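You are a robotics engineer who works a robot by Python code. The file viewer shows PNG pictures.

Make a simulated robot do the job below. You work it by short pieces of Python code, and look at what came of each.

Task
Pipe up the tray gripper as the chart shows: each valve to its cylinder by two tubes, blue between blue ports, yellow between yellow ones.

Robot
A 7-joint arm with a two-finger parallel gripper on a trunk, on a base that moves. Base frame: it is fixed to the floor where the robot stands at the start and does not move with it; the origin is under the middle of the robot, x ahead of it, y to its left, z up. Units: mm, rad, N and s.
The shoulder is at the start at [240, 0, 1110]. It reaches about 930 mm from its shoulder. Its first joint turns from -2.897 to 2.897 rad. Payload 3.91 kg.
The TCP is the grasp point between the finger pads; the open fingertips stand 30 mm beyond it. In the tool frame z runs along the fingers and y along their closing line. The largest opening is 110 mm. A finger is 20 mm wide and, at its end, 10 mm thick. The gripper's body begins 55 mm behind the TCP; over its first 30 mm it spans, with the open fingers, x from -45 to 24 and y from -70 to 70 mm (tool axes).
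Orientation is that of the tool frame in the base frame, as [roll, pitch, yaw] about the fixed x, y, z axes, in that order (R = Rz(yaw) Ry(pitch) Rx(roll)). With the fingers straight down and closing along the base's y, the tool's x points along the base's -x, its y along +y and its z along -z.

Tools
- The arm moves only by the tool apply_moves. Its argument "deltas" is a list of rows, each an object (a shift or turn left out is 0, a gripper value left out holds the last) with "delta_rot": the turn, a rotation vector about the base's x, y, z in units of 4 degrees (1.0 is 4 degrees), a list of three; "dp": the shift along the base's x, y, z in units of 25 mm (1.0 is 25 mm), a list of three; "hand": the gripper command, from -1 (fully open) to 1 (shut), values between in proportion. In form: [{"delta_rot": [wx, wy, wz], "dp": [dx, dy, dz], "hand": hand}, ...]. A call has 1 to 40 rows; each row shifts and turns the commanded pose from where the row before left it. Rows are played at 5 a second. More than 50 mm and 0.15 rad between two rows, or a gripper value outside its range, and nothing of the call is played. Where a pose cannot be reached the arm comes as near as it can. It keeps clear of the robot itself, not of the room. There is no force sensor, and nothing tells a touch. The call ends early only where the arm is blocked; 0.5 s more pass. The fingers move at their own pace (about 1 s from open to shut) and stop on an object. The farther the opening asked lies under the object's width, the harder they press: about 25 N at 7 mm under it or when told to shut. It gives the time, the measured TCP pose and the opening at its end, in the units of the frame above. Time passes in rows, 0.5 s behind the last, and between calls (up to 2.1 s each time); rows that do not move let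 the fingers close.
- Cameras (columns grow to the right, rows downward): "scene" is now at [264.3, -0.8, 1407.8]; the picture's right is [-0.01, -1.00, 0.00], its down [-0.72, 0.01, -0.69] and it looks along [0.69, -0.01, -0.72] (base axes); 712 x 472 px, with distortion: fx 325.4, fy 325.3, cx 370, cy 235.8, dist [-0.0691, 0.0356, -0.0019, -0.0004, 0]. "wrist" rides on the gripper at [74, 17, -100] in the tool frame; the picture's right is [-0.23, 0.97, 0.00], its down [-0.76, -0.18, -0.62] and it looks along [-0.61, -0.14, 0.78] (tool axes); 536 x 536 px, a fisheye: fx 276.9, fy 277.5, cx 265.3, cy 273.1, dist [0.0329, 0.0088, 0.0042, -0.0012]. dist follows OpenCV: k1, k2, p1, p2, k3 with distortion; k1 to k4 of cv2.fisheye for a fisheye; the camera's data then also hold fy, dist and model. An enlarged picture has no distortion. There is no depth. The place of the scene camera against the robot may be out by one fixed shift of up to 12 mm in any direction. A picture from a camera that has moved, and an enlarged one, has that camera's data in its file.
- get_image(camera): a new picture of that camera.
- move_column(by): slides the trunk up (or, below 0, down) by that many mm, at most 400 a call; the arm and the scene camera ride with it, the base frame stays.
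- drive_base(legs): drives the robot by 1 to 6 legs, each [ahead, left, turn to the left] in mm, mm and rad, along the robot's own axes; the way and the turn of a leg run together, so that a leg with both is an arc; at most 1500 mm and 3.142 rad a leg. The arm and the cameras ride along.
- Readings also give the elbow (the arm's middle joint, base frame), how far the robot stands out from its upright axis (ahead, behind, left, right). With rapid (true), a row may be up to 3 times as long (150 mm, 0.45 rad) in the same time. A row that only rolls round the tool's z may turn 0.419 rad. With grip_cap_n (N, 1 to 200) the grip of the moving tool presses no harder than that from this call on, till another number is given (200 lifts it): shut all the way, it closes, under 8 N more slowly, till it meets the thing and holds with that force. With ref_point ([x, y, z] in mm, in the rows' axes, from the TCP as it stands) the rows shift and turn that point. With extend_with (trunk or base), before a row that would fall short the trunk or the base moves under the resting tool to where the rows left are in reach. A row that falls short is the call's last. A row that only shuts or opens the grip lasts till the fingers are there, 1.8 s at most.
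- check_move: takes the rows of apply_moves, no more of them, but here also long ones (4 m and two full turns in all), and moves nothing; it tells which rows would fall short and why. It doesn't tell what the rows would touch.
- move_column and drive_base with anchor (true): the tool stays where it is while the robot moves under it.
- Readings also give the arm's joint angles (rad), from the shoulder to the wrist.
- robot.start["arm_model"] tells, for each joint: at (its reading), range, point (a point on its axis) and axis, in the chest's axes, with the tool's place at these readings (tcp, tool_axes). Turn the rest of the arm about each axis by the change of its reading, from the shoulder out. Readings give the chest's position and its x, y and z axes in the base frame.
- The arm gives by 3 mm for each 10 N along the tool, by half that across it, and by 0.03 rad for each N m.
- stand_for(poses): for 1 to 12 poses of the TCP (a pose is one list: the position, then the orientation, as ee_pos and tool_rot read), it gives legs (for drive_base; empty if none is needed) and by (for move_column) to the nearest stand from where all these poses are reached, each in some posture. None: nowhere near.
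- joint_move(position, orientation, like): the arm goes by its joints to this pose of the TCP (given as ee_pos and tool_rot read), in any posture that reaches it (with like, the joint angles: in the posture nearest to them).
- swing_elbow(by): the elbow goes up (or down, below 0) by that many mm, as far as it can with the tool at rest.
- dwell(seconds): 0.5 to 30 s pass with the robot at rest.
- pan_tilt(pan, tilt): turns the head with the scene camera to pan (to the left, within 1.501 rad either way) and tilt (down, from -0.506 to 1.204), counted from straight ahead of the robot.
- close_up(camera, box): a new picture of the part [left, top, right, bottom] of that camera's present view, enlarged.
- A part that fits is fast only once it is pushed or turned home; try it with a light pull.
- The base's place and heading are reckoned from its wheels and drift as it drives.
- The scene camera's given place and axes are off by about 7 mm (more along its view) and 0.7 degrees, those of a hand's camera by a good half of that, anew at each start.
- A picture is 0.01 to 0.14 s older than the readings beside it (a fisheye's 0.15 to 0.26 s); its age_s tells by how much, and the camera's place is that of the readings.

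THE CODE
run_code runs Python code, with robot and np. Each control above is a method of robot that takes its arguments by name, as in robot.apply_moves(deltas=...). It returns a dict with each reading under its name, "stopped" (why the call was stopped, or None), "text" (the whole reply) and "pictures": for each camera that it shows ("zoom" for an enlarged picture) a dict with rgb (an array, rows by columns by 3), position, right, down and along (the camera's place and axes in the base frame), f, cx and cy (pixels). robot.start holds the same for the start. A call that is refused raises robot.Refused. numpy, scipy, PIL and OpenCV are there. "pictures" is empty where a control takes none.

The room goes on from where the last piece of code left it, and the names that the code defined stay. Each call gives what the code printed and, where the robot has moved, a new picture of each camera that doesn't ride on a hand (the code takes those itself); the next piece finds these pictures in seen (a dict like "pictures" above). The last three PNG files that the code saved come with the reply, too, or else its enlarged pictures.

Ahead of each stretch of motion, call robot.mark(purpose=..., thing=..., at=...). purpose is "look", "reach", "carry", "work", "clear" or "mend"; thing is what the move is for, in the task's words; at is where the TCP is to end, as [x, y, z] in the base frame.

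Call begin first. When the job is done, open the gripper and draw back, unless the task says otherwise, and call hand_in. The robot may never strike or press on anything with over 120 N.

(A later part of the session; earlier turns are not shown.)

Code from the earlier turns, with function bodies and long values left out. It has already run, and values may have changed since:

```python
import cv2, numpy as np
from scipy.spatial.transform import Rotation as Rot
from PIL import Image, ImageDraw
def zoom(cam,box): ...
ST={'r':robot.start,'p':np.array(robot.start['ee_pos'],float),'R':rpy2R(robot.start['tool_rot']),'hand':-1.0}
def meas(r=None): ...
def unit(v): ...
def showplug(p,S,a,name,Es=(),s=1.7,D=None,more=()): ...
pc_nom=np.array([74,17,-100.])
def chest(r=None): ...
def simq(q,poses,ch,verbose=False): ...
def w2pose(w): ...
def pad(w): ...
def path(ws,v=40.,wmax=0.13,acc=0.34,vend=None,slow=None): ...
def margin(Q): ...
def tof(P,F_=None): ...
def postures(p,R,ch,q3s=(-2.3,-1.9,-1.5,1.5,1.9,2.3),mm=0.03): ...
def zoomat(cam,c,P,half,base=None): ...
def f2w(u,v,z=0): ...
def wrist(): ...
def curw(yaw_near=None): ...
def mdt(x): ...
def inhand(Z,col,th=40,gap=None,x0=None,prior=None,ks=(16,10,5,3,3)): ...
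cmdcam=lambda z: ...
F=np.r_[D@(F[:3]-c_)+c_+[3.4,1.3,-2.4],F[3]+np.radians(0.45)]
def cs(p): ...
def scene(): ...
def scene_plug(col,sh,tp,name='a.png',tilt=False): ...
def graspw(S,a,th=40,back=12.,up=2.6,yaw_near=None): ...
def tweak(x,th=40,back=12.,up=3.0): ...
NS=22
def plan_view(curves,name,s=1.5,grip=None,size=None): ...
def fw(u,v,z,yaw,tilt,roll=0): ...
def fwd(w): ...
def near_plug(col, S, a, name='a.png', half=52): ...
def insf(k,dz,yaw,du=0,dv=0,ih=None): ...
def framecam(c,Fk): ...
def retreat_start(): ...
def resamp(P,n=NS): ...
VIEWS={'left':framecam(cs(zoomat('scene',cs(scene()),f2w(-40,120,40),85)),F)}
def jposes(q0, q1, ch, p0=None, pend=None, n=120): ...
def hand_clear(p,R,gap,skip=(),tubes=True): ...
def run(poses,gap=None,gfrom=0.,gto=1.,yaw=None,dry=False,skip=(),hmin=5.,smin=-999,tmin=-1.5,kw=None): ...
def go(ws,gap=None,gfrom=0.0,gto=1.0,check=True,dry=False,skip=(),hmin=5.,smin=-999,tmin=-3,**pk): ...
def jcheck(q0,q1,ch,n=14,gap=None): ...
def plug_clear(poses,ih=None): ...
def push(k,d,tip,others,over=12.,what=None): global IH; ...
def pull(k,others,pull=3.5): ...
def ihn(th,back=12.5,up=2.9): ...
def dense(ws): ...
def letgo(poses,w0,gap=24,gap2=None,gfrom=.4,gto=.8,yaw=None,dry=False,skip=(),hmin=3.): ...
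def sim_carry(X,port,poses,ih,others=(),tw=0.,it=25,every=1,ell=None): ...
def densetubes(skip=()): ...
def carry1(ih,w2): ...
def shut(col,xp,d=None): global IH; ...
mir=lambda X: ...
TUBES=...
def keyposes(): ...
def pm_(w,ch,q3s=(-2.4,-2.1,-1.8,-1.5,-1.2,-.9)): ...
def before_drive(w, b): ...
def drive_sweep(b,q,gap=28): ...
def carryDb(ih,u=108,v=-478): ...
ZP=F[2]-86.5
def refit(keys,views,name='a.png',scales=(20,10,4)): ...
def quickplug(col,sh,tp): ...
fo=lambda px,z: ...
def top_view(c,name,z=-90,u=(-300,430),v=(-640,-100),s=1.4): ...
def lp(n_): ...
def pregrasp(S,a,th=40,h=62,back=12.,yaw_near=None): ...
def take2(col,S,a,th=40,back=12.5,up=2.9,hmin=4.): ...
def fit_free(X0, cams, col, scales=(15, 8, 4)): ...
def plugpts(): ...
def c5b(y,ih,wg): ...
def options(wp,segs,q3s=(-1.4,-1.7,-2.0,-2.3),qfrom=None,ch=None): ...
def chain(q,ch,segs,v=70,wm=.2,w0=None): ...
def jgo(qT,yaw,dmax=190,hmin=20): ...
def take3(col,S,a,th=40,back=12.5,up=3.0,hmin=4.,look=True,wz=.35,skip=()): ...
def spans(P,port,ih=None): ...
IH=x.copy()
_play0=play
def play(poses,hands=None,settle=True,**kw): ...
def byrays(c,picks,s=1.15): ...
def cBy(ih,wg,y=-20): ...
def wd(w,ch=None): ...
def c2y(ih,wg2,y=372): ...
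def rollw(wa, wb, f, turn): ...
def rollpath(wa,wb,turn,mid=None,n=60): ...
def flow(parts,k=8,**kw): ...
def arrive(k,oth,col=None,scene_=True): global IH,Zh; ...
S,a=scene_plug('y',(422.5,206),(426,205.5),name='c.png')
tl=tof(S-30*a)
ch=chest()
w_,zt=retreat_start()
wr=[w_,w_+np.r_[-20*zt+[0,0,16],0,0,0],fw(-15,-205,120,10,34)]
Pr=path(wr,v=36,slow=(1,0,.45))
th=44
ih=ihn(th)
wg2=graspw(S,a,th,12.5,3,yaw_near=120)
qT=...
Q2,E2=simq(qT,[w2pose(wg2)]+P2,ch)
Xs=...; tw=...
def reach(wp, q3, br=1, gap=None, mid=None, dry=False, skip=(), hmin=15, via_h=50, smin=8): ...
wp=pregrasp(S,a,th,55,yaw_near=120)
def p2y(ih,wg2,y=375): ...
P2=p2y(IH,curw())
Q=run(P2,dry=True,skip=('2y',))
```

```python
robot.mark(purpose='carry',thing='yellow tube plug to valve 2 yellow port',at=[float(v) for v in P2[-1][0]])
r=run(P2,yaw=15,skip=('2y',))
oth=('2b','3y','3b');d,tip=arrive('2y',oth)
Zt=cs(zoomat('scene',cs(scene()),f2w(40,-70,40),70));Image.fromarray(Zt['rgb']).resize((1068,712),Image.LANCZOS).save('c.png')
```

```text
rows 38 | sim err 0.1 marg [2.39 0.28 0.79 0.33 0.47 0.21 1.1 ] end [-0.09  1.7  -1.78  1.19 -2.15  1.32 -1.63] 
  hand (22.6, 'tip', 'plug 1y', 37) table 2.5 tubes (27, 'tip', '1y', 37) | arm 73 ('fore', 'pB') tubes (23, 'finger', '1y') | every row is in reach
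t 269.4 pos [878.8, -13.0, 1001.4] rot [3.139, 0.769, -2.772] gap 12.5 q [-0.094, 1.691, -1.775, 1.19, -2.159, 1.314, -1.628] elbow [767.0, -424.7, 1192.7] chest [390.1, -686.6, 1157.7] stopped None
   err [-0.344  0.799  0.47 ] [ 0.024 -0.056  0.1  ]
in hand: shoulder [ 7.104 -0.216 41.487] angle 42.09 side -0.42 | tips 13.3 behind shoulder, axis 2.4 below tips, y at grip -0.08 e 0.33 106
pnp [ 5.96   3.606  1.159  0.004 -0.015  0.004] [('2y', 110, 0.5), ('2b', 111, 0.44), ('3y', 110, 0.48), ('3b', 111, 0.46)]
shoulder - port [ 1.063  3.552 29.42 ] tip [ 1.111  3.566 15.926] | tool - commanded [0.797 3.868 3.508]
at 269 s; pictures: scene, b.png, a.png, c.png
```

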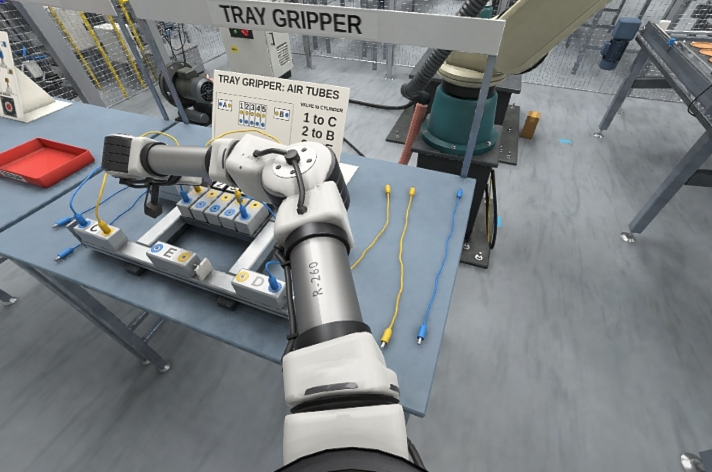

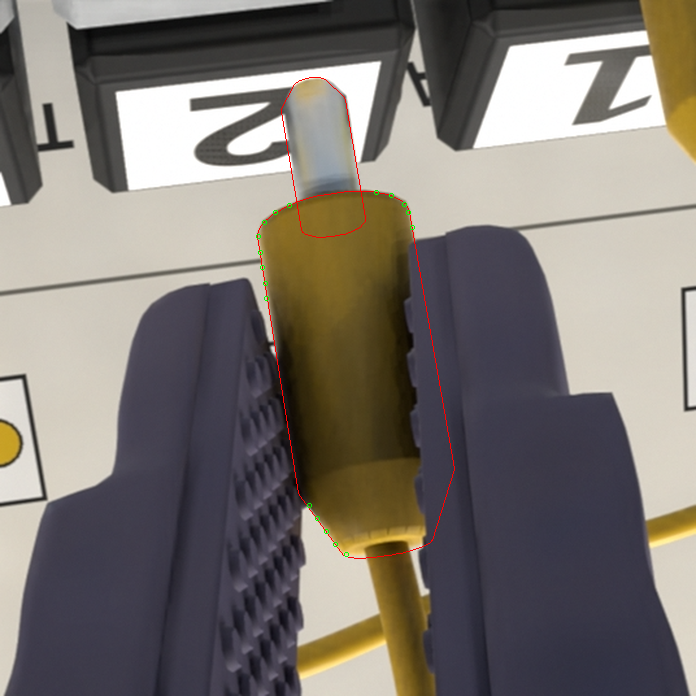

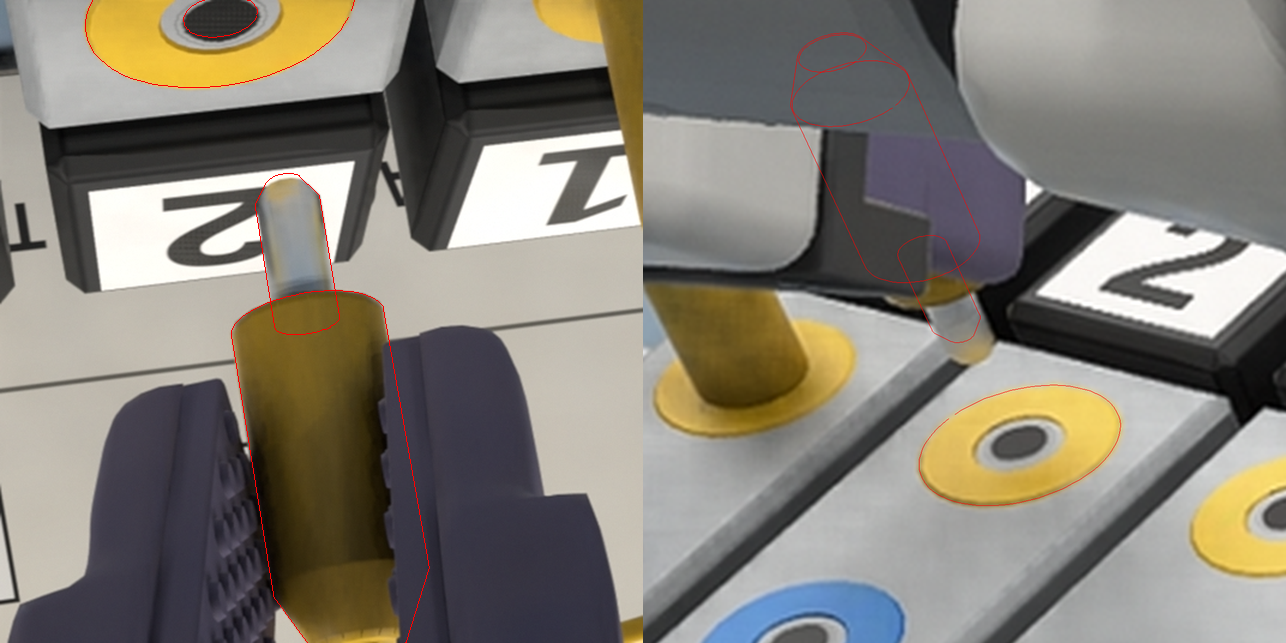

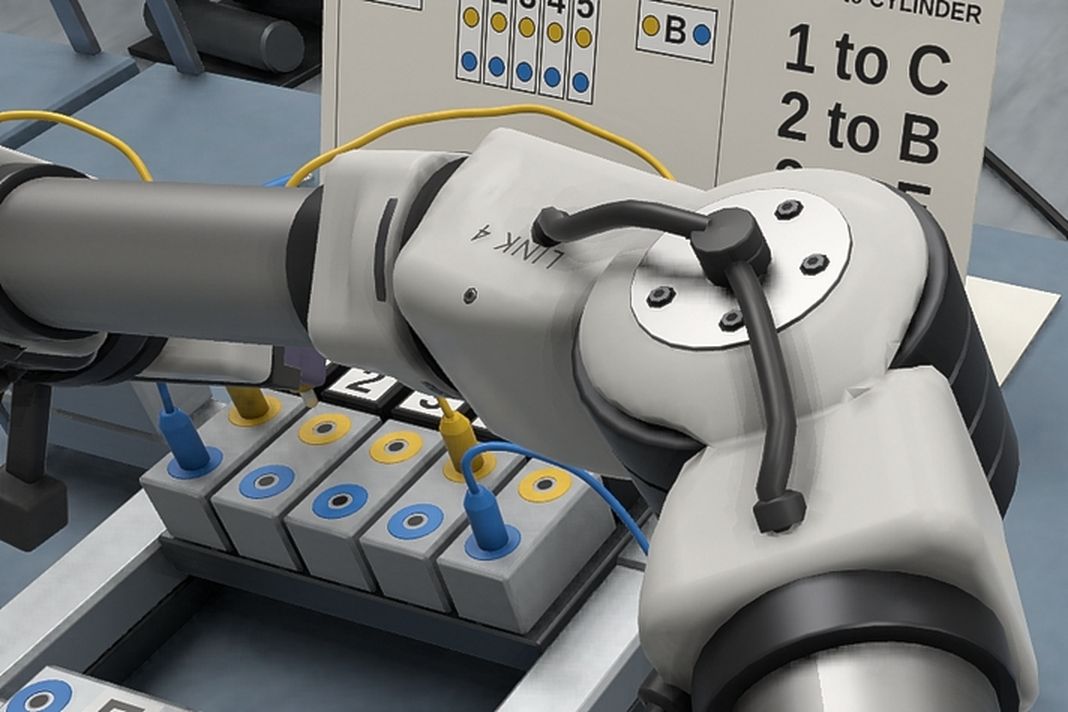

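```python
def play(poses,hands=None,settle=True,**kw):
    poses=list(poses)
    if settle and len(poses)<40:
        p0,R0=poses[-2] if len(poses)>1 else (ST['p'],ST['R']);p1,R1=poses[-1];L=np.linalg.norm(p1-p0)
        if L>3:
            f=1-min(.25,1.0/L);poses.insert(-1,(p0+(p1-p0)*f,Rot.from_rotvec(Rot.from_matrix(R1@R0.T).as_rotvec()*f).as_matrix()@R0));hands=None if hands is None else list(hands)+[hands[-1]]
    return _play0(poses,hands,**kw)
d[2]-=3.3;tip[2]-=3.3;ST['lastoff'][2]-=3.3
hh=push('2y',d,tip,oth,over=12,what='yellow tube plug into valve 2 yellow port',skip=('2y',))
if abs(hh)<0.9: pull('2y',oth)
```

```text
tilt fix 0.0 hand (17.7, 'tip', 'plug 1y', 3) (22, 'tip', '1y', 3)
t 271.1 pos [876.8, -15.5, 975.2] rot [3.133, 0.789, -2.776] gap 12.5 q [-0.089, 1.658, -1.808, 1.211, -2.21, 1.286, -1.574] elbow [768.8, -424.8, 1181.9] chest [388.3, -688.6, 1157.8] stopped None
   err [-1.257  1.858 12.39 ] [ 0.663 -1.038  0.113]
pnp [ 0.037 -1.927 -0.783 -0.012 -0.004  0.011] [('2y', 49, 0.56), ('2b', 102, 0.61), ('3y', 110, 0.71), ('3b', 111, 0.55)]
shoulder - port [-0.248  0.026  0.11 ] tip [  0.016   0.203 -13.381] | tool - commanded [ 0.074  3.331 11.864]
plug stands 0.80 over the port (e 0.65 n 91)
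t 271.8 pos [878.4, -15.4, 977.5] rot [3.133, 0.765, -2.773] gap 12.5 q [-0.086, 1.665, -1.801, 1.211, -2.183, 1.29, -1.593] elbow [770.9, -425.8, 1181.5] chest [389.8, -685.3, 1157.9] stopped None
   err [ 0.343  1.958 -0.81 ] [0.172 0.247 0.281]
pnp [ 0.253 -0.875 -0.51  -0.005 -0.005  0.007] [('2y', 50, 0.66), ('2b', 107, 0.58), ('3y', 111, 0.74), ('3b', 111, 0.51)]
shoulder - port [-0.23   0.038  0.027] tip [ -0.055   0.148 -13.465] | tool - commanded [ 0.328  3.495 -3.529]
plug stands 0.21 over the port (e 0.51 n 96)
HOLDS | pull taken up 3.7 mm
at 272 s; pictures: scene, a.png, b.png
```

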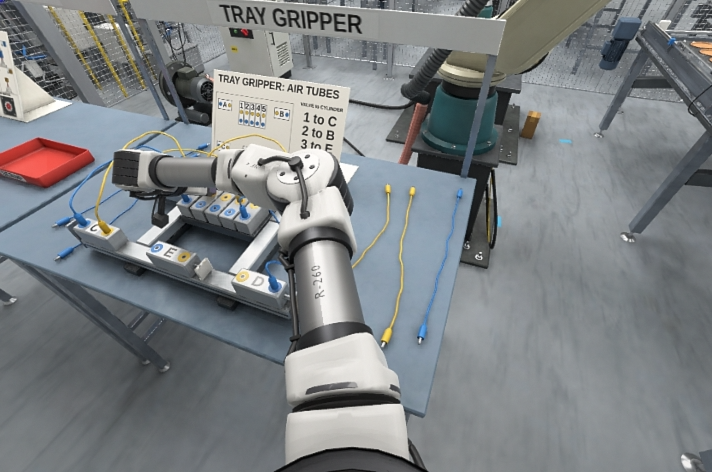

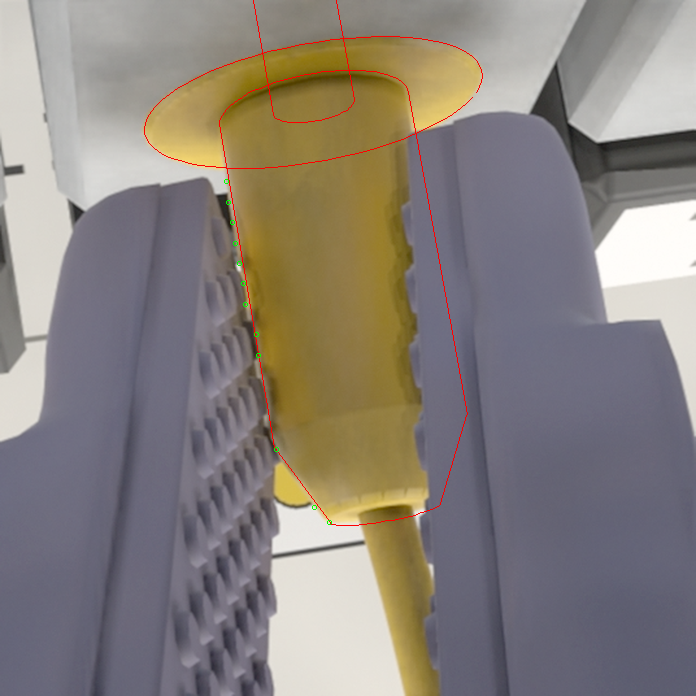

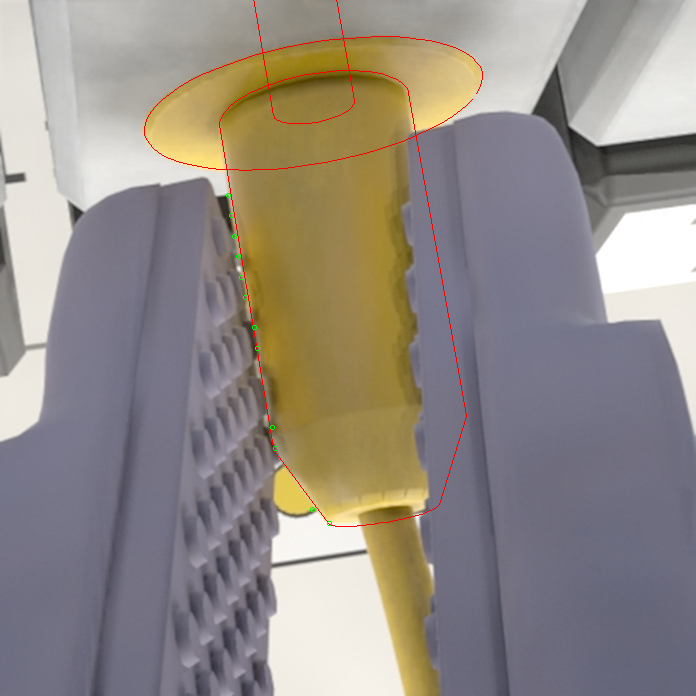

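```python
TUBES['2y']=Xs[-1]+np.outer(np.sin(np.linspace(0,np.pi,NS+1)),[0,0,20])
ch=chest();w_,zt=retreat_start();wr=[w_,w_+np.r_[-20*zt+[0,0,16],0,0,0],fw(-55,15,120,12,34)];Pr=path(wr,v=36,slow=(1,0,.45));Q=letgo(Pr,w_,22,28,dry=True,skip=('2y','valves'))
S,a=scene_plug('y',(384.5,338.5),(382.5,344.5),name='c.png');th=40;ih=ihn(th);wp=pregrasp(S,a,th,55,yaw_near=0);wg=graspw(S,a,th,12.5,3,yaw_near=0)
def cDy(ih,wg,y=32):
    u,v=fwd(wg)[:2];return [fw(u-6,v,-40,-4,-45),fw(u-62,v+2,60,0,-15),fw(-252,-395,105,2,0),fw(-235,-280,112,12,18),insf('Dy',68,y-6,-14,-22,ih),insf('Dy',42,y,-1,-2,ih),insf('Dy',26,y,ih=ih)]
print([wd(w) for w in cDy(ih,wg)])
res=options(wp,[('g',[wg]),('c',cDy(ih,wg))],qfrom=Q[-1])
```

```text
rows 10 | sim err 0.0 marg [2.78 0.35 0.77 1.19 0.68 0.48 1.34] end [-0.05  1.81 -1.63  1.28 -1.92  1.53 -1.66] 
  hand (17.4, 'tip', 'plug 1y', 0) (23.3, 'tip', 'plug 2y', 0) table 99.8 tubes (23, 'tip', '1y', 0) (18, 'tip', '2y', 0) | arm 94 ('flange', 'valves') tubes (25, 'finger', '1y') | every row is in reach
plug [ 772.868 -530.203  853.604] az -177.0 el 0.0 e 0.21 frame [-183. -466.  -86.]
[489, 332, 304, 330, 315, 327, 329]
[ 1.1   1.44 -1.7   1.73  2.2  -1.88  1.14] g:0/0.18(J6)/1.1/65/0.1 c:0/0.10(J4)/1.3/127/0.3 [ 0.47  2.03 -1.76  2.39  1.03 -1.26  1.92] {'dev': 254, 'len': 1041, 'hand': ((12.7, 'body', 'pB', 17), -2.4, (6, 'body', '2y', 13))}
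[ 1.1   1.44 -1.7   1.73 -0.95  1.88 -2.  ] g:0/0.18(J6)/1.1/65/0.1 c:0/0.10(J4)/1.3/127/0.3 [ 0.47  2.03 -1.76  2.39 -2.11  1.26 -1.22] {'dev': 92, 'len': 552, 'hand': ((11.7, 'tip', 'plug 5b', 4), 41.6, (0, 'tip', '5b', 4))}
[ 1.    1.77 -2.    1.73  2.45 -1.63  0.91] g:0/0.45(J6)/1.0/65/0.1 c:0/0.10(J4)/1.4/127/0.3 [ 0.46  2.08 -1.79  2.39  1.04 -1.22  1.94] {'dev': 241, 'len': 1006, 'hand': ((17.5, 'body', 'pB', 17), 1.9, (2, 'body', '2y', 14))}
[ 1.    1.77 -2.    1.73 -0.69  1.63 -2.24] g:0/0.45(J6)/1.0/65/0.1 c:0/0.10(J4)/1.4/127/0.3 [ 0.46  2.07 -1.79  2.39 -2.1   1.22 -1.2 ] {'dev': 88, 'len': 549, 'hand': ((15.7, 'tip', 'B', 9), 47.4, (0, 'tip', '5b', 5))}
[ 0.84  2.01 -2.3   1.73  2.7  -1.47  0.66] g:0/0.22(J5)/0.8/65/0.1 c:0/0.10(J4)/1.4/127/0.3 [ 0.46  2.07 -1.78  2.39  1.04 -1.22  1.94] {'dev': 225, 'len': 990, 'hand': ((10.3, 'body', 'pB', 18), 2.1, (-1, 'body', '2y', 14))}
[ 0.84  2.01 -2.3   1.73 -0.44  1.47 -2.48] g:0/0.52(J7)/0.8/65/0.1 c:0/0.10(J4)/1.4/127/0.3 [ 0.46  2.07 -1.78  2.39 -2.1   1.22 -1.2 ] {'dev': 78, 'len': 540, 'hand': ((16.3, 'tip', 'plug 5b', 5), 49.0, (0, 'tip', '5b', 5))}
at 272 s; pictures: scene, c.png
```

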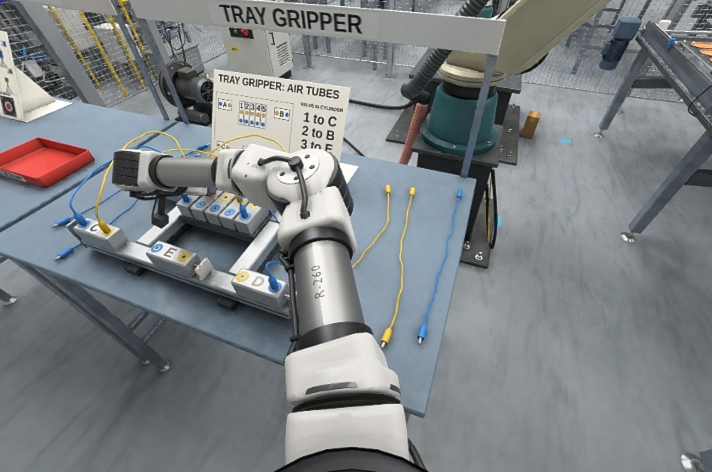

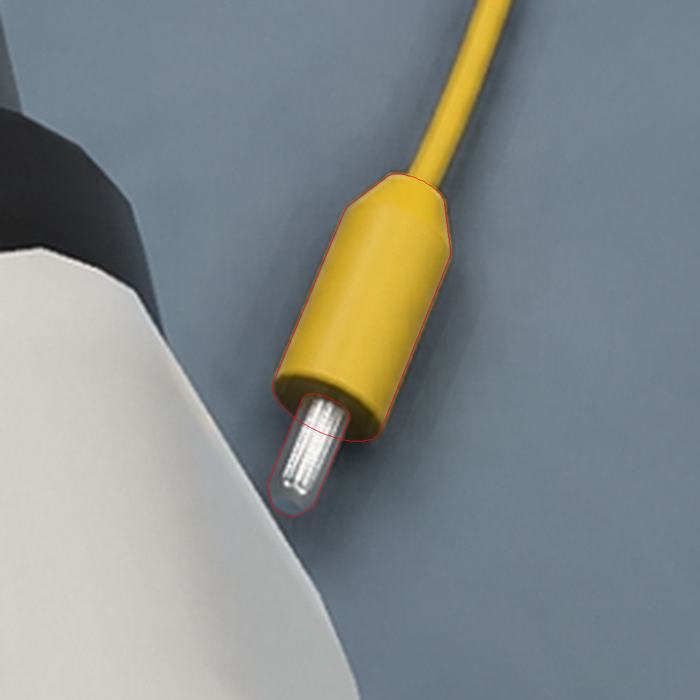

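```python
ZC=850.2   # reading of the fingertips' lower corner as it meets the table
def take3(col,S,a,th=40,back=12.5,hmin=4.,look=True,skip=(),close=True):
    if look: S,a=near_plug(col,S,a,name='c.png')
    el=np.degrees(np.arcsin(a[2]));flat=abs(el)<3.5;a=unit(a*[1,1,0]) if flat else a;t=np.radians(th);ez=meas(ST['r'])[0][2]-ST['p'][2]
    if flat:
        zb=.3*S[2]+.7*(ZP-ez);cp=ST['p']+ST['R']@pc_nom;S=cp+(S-cp)*(zb-cp[2])/(S[2]-cp[2])
    wg=graspw(S,a,th,back,3.0);wg[2]+=-back*a[2];wg[2]=max(wg[2],ZC+10*np.cos(t)-.7*ez-.3);h=curw()[2]-wg[2]
    go([wg],v=16 if h<75 else 24,hmin=hmin,tmin=-3.5,skip=skip,slow=None if h<75 else (0,.6,.5))
    t0=th+(np.clip(el,-1.5,1.5)*.6 if flat else el);Z=zoom('wrist',[210,180,320,290])
    x,E,c=inhand(Z,col,th=t0,ks=(30,18,10,5,3,3),prior=lambda x:np.array([(x[3]-np.radians(t0))/np.radians(.25 if flat else 1)]));showplug(c,*mdt(x),'a.png',s=1.3)
    want=2.9+10*(np.cos(t)-np.cos(np.radians(40)));cz=meas(ST['r'])[0][2]-30*np.sin(t)-10*np.cos(t)
    d=tweak(x,th,back,want);d=d-(d@ST['R'][:,1])*ST['R'][:,1]*(abs(d@ST['R'][:,1])<2.5);d[2]=np.clip(d[2],min(0,max(-2.5,ZC-.4-cz)),0)
    if d[2]>-0.7: d[2]=0
    if np.hypot(*d[:2])<1.5: d[:2]=0
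    print('corner z %.1f'%cz,'last tweak',d)
    if not close: return x
    assert np.linalg.norm(d)<7 and abs(x[4])<.2,'look first'
    return shut(col,x,d)
robot.mark(purpose='clear',thing='yellow plug in valve 2',at=[float(v) for v in Pr[-1][0]])
r=letgo(Pr,w_,22,28,yaw=12,skip=('2y','valves'))
VIEWS['w']=framecam(cmdcam(wrist()),F)
robot.mark(purpose='reach',thing='near plug of the next yellow tube on the right',at=[float(v) for v in w2pose(wg)[0]])
r=go([fw(-125,-200,150,5,0),fw(-158,-430,75,-3,-40),wp],v=44,wmax=.14,smin=20,hmin=20)
VIEWS['r2']=framecam(cs(zoomat('scene',cs(scene()),f2w(40,-50,50),60)),F)
x=take3('y',S,a,th)
```

```text
rows 10 | sim err 0.0 marg [2.78 0.35 0.77 1.19 0.68 0.48 1.34] end [-0.05  1.81 -1.63  1.28 -1.92  1.53 -1.66] 
  hand (17.4, 'tip', 'plug 1y', 0) (23.3, 'tip', 'plug 2y', 0) table 99.8 tubes (23, 'tip', '1y', 0) (18, 'tip', '2y', 0) | arm 94 ('flange', 'valves') tubes (25, 'finger', '1y') | every row is in reach
t 274.8 pos [832.1, -43.6, 1086.7] rot [3.137, 0.588, -2.825] gap 28.6 q [-0.054, 1.815, -1.623, 1.269, -1.908, 1.527, -1.674] elbow [767.4, -438.6, 1238.5] chest [390.7, -685.8, 1154.3] stopped None
   err [-0.743 -0.082  1.725]
rows 17 | sim err 0.0 marg [1.75 0.33 0.95 0.71 0.97 0.   1.1 ] end [ 1.11  1.29 -1.57  1.74 -1.03  2.01 -1.9 ] 
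  hand (97.9, 'tip', 'plug 1b', 0) table 55.7 tubes (77, 'tip', '1b', 0) | arm 120 ('flange', 'table') tubes (85, 'finger', '1b') | every row is in reach
t 278.8 pos [820.9, -526.8, 931.0] rot [3.14, -0.872, -3.09] gap 28.6 q [1.068, 1.573, -1.805, 1.728, -0.848, 1.782, -2.079] elbow [795.0, -818.0, 1146.1] chest [391.2, -686.8, 1155.1] stopped None
   err [1.114 0.948 0.213] [ 0.061 -0.035 -0.109]
plug [ 773.634 -534.607  853.313] az -175.9 el -2.5 e 0.12 n 236 frame [-183. -470.  -87.]
rows 7 | sim err 0.1 marg [1.79 0.6  0.68 0.83 1.92 0.23 0.88] end [ 1.07  1.5  -1.89  1.73 -0.94  1.73 -2.12] 
  hand (130.6, 'body', 'pD', 5) table 1.6 tubes (155, 'body', '5b', 3) | arm 66 ('flange', 'table') tubes (155, 'body', '5b') | every row is in reach
t 280.7 pos [809.8, -530.7, 877.4] rot [-3.138, -0.875, -3.071] gap 28.6 q [1.068, 1.496, -1.878, 1.719, -0.944, 1.738, -2.119] elbow [790.3, -821.1, 1117.5] chest [391.1, -686.8, 1155.2] stopped None
   err [0.754 1.378 0.705] [-0.141  0.124  0.126]
in hand: shoulder [ 5.127  0.492 42.13 ] angle 39.01 side 0.16 | tips 12.7 behind shoulder, axis 3.7 below tips, y at grip 0.44 e 0.20 305
corner z 850.5 last tweak [0. 0. 0.]
t 281.4 pos [809.8, -530.7, 877.3] rot [-3.14, -0.873, -3.073] gap 12.8 q [1.068, 1.496, -1.878, 1.721, -0.944, 1.738, -2.119] elbow [790.3, -821.1, 1117.5] chest [391.2, -686.8, 1155.2] stopped None
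in hand: shoulder [ 5.093 -0.69  41.995] angle 38.81 side -0.89 | tips 12.5 behind shoulder, axis 3.5 below tips, y at grip -0.41 e 0.28 118
at 281 s; pictures: scene, c.png, a.png, b.png
```

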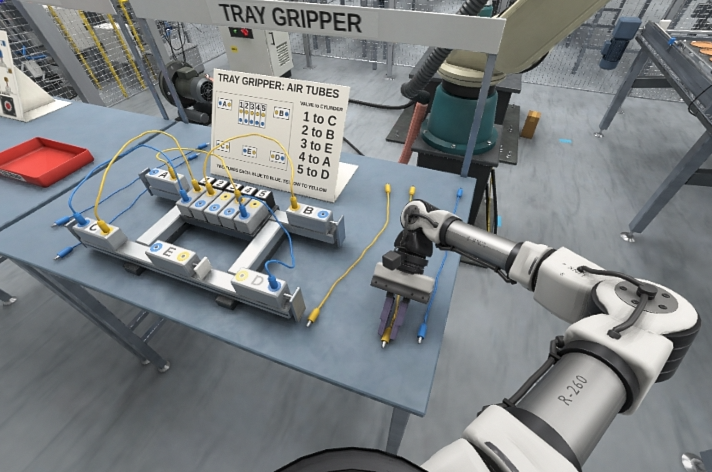

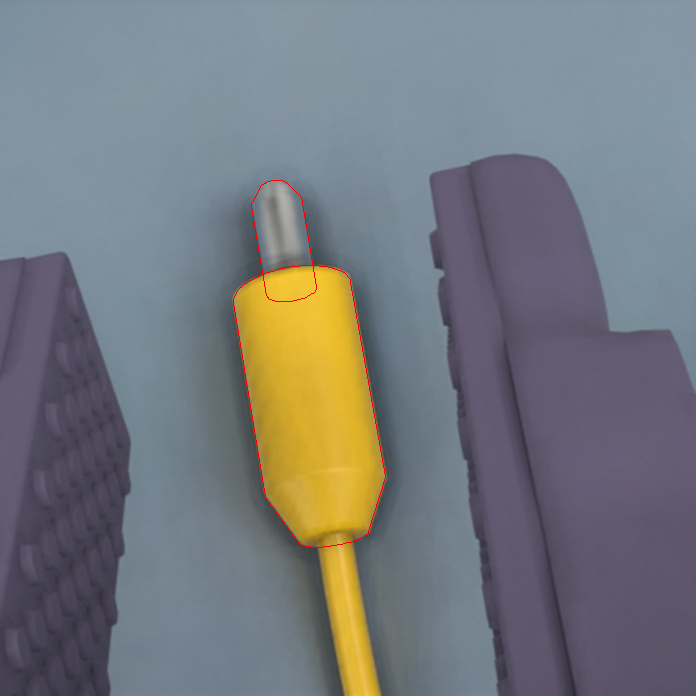

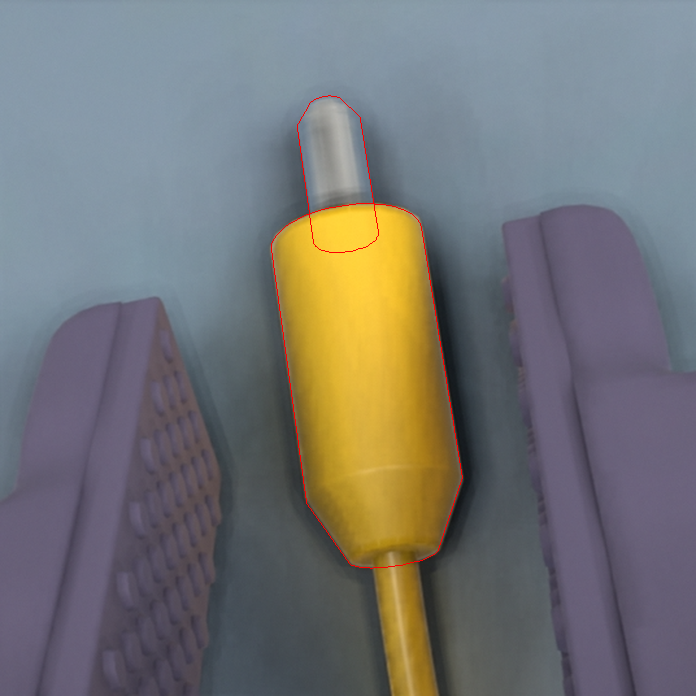

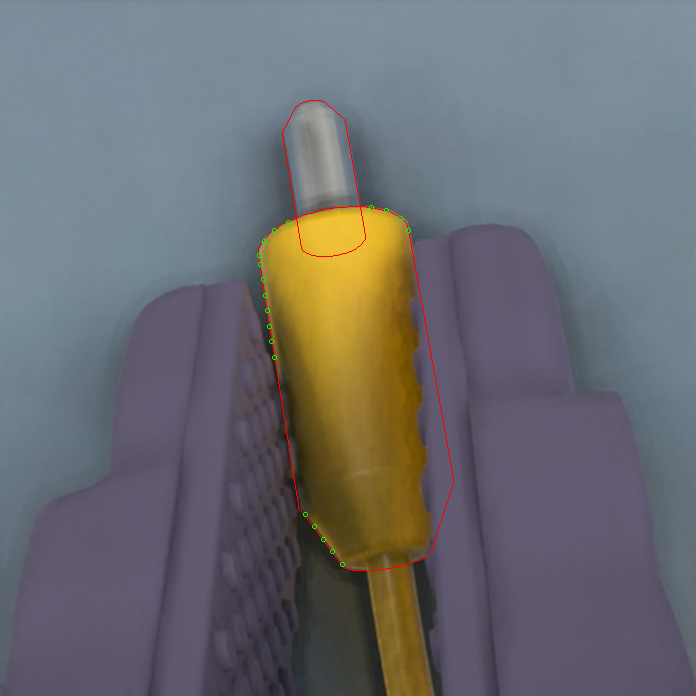

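```python
X0=resamp(np.vstack([[22,-180,30],[30,-178,75],[55,-165,115],[90,-125,130],[105,-60,125],[85,0,115],[40,36,90],[5,42,55],[0,42,30]]));TUBES['2y']=X0
refit(['2y'],['r2','w'],name='d.png',scales=(25,12,5))
ws=cDy(IH,curw());Q,P=go(ws,v=30,wmax=.12,slow=(0,1,.4),dry=True);print(plug_clear(P));assert plug_clear(P)[0]>8
robot.mark(purpose='carry',thing='yellow tube plug to cylinder D yellow port',at=[float(v) for v in P[-1][0]])
r=go(ws,v=30,wmax=.12,slow=(0,1,.4),smin=10)
oth=('Ey','4b','3b','5y');d,tip=arrive('Dy',oth)
Image.open('d.png').save('c.png')
```

```text
2y [[22, -180, 30], [49, -170, 67], [94, -141, 80], [121, -96, 93], [98, -50, 120], [57, -6, 123], [28, 37, 93], [-2, 41, 49]]
rows 23 | sim err 0.0 marg [1.51 0.   0.69 0.1  0.79 0.28 0.9 ] end [ 0.47  2.06 -1.76  2.38 -2.07  1.22 -1.23] 
  hand (32.0, 'tip', 'D', 22) table 3.8 tubes (35, 'finger', '5b', 22) | arm 73 ('flange', 'table') tubes (34, 'finger', '5b') | every row is in reach
(np.float64(12.0), 'D', 22)
rows 23 | sim err 0.0 marg [1.51 0.   0.69 0.1  0.79 0.28 0.9 ] end [ 0.47  2.06 -1.76  2.38 -2.07  1.22 -1.23] 
  hand (32.0, 'tip', 'D', 22) table 3.8 tubes (35, 'finger', '5b', 22) | arm 73 ('flange', 'table') tubes (34, 'finger', '5b') | every row is in reach
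t 286.4 pos [720.6, -258.7, 1003.2] rot [3.123, 0.674, -2.48] gap 12.6 q [0.515, 1.801, -1.644, 2.381, -2.145, 1.433, -1.374] elbow [831.9, -623.2, 1237.3] chest [389.4, -686.3, 1157.5] stopped None
   err [1.381 1.172 1.173] [-0.159  0.109  0.395]
in hand: shoulder [ 5.113 -0.385 41.736] angle 38.71 side -0.87 | tips 12.4 behind shoulder, axis 3.3 below tips, y at grip -0.11 e 0.26 115
pnp [ 4.199 -0.405  0.239  0.004 -0.006  0.002] [('Dy', 110, 0.36), ('Ey', 111, 0.38), ('4b', 81, 0.43), ('3b', 110, 0.27), ('5y', 0, None)]
shoulder - port [-1.881  3.009 25.602] tip [-1.943  2.994 12.108] | tool - commanded [-1.626  3.11  -0.388]
at 287 s; pictures: scene, b.png, a.png, c.png
```

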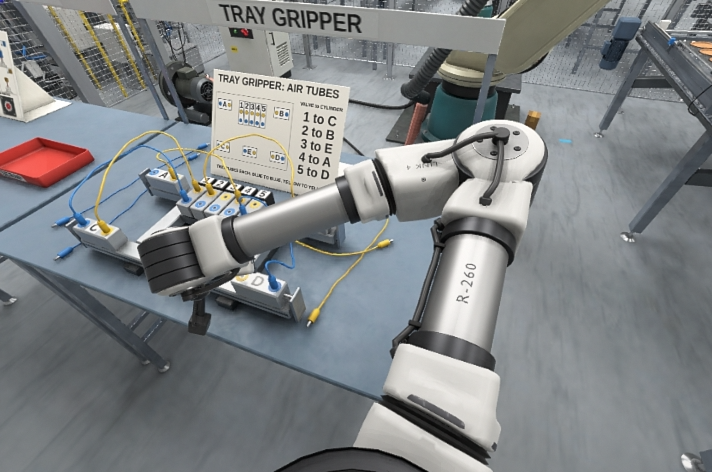

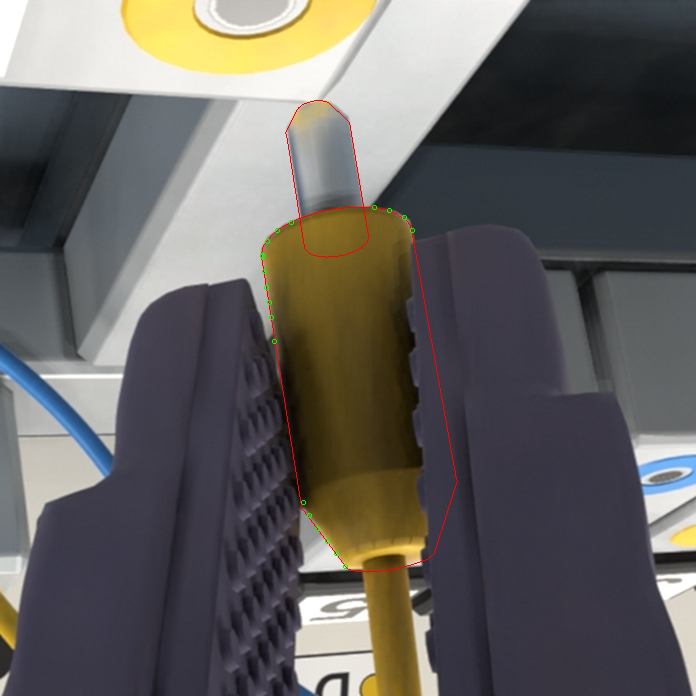

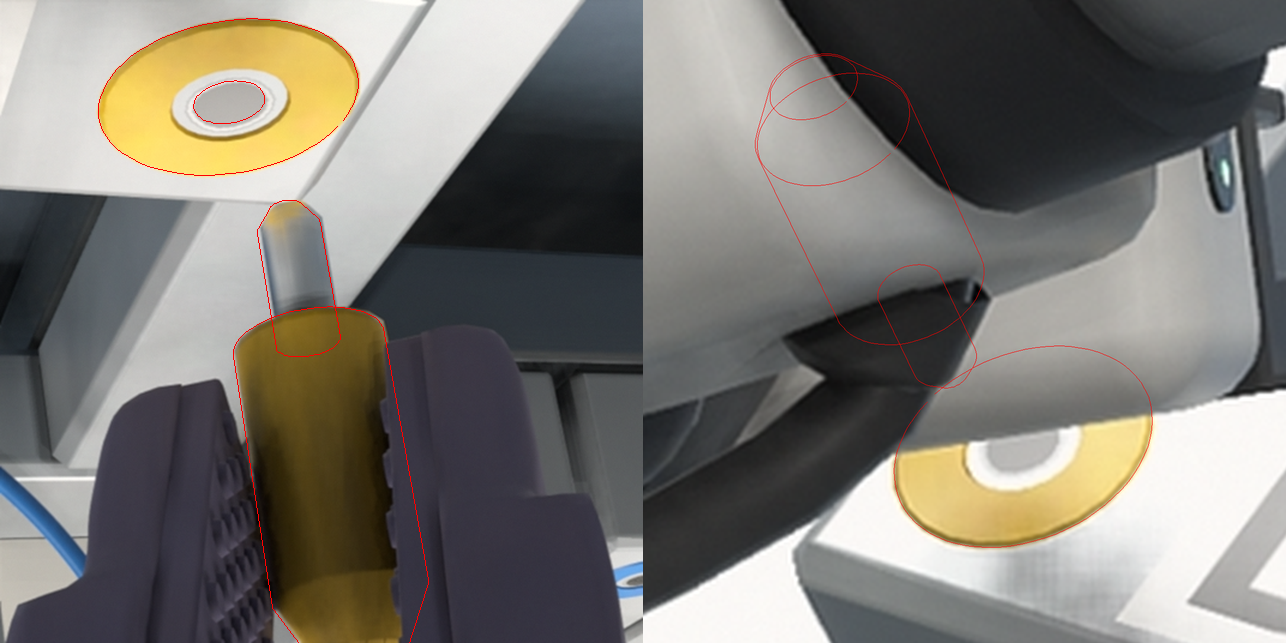

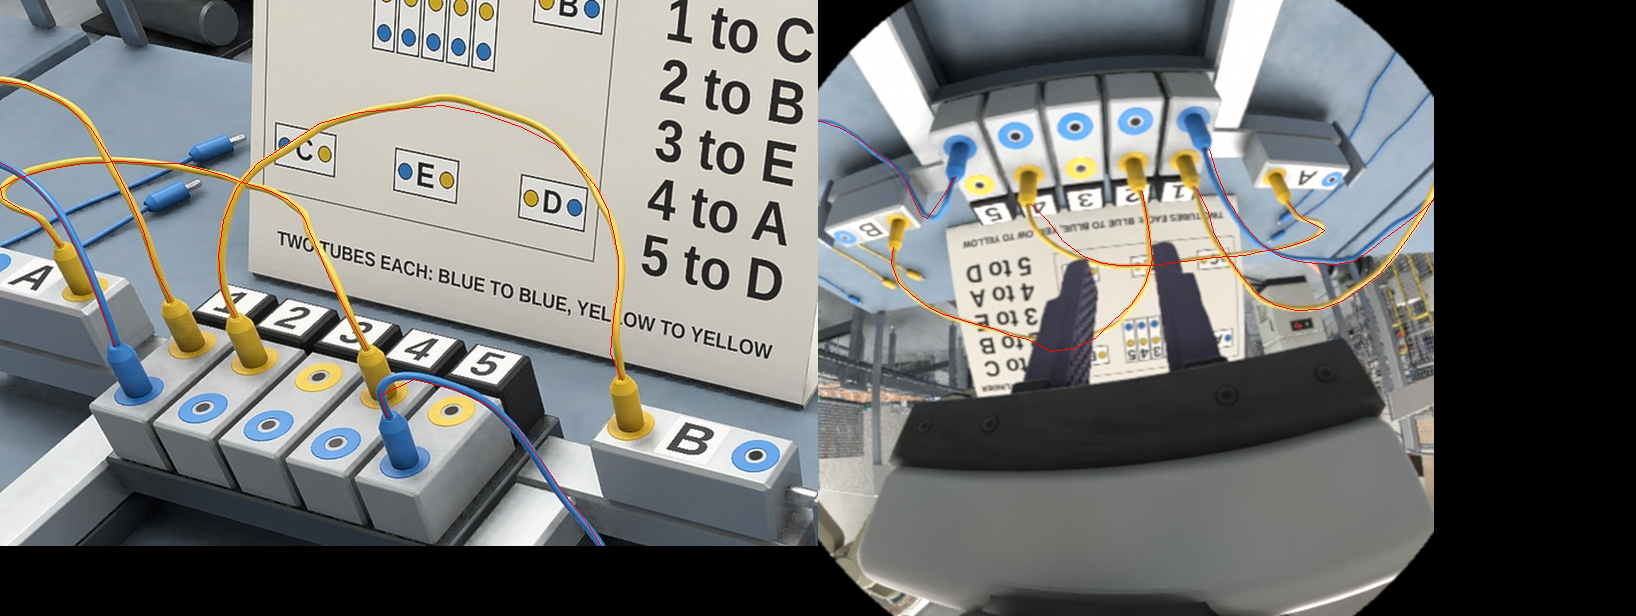

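```python
import inspect
print(d,tip,oth,curw())
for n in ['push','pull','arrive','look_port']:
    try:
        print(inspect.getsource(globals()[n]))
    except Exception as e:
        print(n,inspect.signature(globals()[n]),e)
names=[n for n,v in globals().items() if callable(v) and getattr(v,'__module__',None) in (None,'__main__',push.__module__) and hasattr(v,'__code__')]
print(len(names))
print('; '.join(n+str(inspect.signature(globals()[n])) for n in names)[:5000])
```

```text
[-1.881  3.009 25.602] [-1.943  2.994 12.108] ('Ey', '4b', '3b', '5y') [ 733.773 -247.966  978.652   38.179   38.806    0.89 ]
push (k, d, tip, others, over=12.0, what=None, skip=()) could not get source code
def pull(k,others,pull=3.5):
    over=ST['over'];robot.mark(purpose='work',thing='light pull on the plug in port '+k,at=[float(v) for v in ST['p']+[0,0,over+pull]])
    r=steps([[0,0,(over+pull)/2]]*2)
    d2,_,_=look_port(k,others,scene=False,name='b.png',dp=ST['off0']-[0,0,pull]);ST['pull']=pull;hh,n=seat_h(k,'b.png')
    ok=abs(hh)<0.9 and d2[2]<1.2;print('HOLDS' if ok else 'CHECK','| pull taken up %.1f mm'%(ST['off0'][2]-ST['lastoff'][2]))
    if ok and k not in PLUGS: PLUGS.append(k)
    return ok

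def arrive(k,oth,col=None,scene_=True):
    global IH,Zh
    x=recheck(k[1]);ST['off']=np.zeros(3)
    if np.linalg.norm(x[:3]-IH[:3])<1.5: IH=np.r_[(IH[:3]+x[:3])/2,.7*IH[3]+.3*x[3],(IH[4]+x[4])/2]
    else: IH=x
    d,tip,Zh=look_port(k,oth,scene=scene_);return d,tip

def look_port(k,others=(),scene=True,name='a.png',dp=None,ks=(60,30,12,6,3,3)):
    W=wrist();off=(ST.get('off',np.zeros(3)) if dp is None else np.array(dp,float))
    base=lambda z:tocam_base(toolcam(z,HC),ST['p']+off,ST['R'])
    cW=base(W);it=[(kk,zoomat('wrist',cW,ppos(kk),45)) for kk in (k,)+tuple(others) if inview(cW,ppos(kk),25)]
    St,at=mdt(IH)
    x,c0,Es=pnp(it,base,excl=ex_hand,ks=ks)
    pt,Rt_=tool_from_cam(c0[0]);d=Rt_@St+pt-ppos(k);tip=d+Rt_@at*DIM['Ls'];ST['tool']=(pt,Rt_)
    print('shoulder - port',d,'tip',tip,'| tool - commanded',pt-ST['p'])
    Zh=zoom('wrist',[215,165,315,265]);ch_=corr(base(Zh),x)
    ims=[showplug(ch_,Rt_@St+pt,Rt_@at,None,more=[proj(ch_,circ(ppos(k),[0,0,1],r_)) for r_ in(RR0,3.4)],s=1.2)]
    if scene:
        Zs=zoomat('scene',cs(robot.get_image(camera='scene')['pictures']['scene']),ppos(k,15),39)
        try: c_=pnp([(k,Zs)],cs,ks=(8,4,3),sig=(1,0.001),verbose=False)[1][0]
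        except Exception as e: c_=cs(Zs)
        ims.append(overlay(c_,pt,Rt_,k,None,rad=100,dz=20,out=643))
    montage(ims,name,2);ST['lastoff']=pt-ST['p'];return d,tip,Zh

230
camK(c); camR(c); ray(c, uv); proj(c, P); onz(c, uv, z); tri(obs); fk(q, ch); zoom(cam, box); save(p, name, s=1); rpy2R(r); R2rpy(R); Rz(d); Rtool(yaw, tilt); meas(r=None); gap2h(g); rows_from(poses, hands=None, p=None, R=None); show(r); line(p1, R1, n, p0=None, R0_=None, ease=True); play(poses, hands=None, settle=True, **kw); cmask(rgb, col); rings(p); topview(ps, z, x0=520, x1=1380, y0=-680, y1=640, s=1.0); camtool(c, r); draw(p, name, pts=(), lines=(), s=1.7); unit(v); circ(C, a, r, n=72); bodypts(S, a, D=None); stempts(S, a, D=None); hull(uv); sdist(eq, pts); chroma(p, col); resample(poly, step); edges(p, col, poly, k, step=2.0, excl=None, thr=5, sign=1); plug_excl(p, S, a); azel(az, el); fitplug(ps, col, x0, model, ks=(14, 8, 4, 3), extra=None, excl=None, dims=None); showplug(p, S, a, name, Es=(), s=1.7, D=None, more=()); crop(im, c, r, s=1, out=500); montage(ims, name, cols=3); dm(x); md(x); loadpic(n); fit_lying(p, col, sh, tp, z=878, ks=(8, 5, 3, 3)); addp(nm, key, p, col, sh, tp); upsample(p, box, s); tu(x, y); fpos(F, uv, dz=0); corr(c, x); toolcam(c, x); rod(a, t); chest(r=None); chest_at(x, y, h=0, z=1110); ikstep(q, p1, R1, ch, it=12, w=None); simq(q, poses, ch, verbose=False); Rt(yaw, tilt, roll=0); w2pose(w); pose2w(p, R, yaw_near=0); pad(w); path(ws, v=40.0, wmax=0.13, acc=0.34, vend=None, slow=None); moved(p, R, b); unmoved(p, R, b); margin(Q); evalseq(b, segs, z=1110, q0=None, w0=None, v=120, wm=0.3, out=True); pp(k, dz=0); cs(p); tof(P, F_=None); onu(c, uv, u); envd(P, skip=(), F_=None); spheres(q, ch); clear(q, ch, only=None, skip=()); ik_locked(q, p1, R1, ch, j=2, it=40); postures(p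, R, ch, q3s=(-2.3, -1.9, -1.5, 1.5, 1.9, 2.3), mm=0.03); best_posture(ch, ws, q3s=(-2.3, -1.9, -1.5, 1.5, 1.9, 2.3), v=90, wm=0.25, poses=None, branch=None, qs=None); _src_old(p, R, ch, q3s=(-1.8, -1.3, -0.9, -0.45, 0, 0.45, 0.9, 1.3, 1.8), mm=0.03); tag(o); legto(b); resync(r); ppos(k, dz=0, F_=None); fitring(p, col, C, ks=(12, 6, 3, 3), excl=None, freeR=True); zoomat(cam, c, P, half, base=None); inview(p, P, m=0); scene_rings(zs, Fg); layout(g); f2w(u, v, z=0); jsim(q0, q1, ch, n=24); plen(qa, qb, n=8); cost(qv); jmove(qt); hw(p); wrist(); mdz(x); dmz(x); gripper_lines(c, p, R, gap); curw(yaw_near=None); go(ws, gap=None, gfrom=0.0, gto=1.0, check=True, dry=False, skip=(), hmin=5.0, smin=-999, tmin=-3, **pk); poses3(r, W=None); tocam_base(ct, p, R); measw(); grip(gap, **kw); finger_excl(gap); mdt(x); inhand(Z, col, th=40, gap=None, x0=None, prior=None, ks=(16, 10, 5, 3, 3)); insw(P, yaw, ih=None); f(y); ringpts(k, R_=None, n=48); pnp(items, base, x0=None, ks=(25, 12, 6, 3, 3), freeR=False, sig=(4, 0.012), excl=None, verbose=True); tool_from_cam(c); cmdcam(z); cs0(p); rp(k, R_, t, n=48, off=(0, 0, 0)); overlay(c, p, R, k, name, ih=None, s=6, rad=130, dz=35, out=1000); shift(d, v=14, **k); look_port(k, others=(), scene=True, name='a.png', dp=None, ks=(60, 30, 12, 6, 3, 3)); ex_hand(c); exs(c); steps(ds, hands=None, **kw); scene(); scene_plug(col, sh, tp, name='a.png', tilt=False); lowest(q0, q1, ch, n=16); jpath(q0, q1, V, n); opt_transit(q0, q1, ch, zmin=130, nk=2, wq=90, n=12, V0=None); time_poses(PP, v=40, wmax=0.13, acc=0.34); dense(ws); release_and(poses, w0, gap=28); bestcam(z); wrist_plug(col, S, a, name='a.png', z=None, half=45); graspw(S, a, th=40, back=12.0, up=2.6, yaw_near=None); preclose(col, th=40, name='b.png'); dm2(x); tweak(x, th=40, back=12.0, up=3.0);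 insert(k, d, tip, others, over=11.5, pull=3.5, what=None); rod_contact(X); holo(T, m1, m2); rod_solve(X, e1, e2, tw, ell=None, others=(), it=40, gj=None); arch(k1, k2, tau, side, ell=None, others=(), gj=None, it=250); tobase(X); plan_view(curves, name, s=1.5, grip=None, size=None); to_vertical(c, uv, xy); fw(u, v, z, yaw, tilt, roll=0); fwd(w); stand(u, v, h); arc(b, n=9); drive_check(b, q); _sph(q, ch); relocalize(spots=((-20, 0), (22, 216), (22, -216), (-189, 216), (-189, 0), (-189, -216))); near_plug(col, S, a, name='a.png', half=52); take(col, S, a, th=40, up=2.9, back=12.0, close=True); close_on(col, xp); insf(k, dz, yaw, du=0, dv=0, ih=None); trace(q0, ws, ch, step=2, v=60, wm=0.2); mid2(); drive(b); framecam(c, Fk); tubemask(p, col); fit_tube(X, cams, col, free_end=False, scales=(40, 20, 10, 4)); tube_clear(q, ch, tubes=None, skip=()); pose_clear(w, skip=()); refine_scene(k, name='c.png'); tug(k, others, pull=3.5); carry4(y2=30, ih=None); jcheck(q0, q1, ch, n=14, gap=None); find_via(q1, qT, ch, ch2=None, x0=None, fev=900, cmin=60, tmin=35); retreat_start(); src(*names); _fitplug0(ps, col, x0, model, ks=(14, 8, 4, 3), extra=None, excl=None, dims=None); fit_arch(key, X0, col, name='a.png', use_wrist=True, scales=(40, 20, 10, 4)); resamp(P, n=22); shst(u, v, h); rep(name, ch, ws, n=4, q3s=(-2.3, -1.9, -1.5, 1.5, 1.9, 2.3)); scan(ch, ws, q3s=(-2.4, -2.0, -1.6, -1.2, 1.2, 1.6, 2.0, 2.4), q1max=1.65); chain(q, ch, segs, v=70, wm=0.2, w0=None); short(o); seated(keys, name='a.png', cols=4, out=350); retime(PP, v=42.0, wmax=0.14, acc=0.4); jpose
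at 287 s; pictures: none, as the robot has not moved
```

```python
hh=push('Dy',d,tip,oth,over=12,what="yellow tube's first plug into cylinder D's yellow port")
print(hh)
if abs(hh)<0.9: pull('Dy',oth)
```

```text
tilt fix 0.0 hand (33.2, 'finger', 'plug Db', 4) (34, 'body', '5b', 4)
t 288.6 pos [721.2, -263.4, 976.0] rot [3.125, 0.706, -2.484] gap 12.7 q [0.503, 1.768, -1.733, 2.396, -2.264, 1.429, -1.323] elbow [833.8, -623.0, 1221.2] chest [389.1, -688.2, 1156.2] stopped None
   err [ 0.069 -0.526 11.575] [ 0.889 -1.398  0.092]
pnp [-0.057  0.539  0.849  0.007 -0.004  0.02 ] [('Dy', 41, 0.5), ('Ey', 110, 0.93), ('4b', 22, 0.66), ('3b', 33, 1.16), ('5y', 3, 0.49)]
shoulder - port [ 0.471  0.498 -0.589] tip [  0.257   0.677 -14.08 ] | tool - commanded [-0.795  3.101 11.018]
plug stands -0.42 over the port (e 0.22 n 106)
-0.4247658694864061
t 289.4 pos [721.8, -261.8, 976.2] rot [3.129, 0.673, -2.484] gap 12.7 q [0.508, 1.778, -1.714, 2.386, -2.213, 1.421, -1.344] elbow [833.0, -625.5, 1223.2] chest [389.5, -686.1, 1155.9] stopped None
   err [ 0.669  1.074 -3.725] [-0.407 -0.009 -0.049]
pnp [ 0.767 -0.409 -0.693 -0.003 -0.007  0.001] [('Dy', 43, 0.21), ('Ey', 111, 0.47), ('4b', 99, 0.49), ('3b', 110, 0.44), ('5y', 3, 0.58)]
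shoulder - port [-0.288 -0.327  0.23 ] tip [ -0.259  -0.318 -13.264] | tool - commanded [-2.2    2.728 -3.801]
plug stands 0.13 over the port (e 0.22 n 112)
HOLDS | pull taken up 3.4 mm
at 289 s; pictures: scene, a.png, b.png
```

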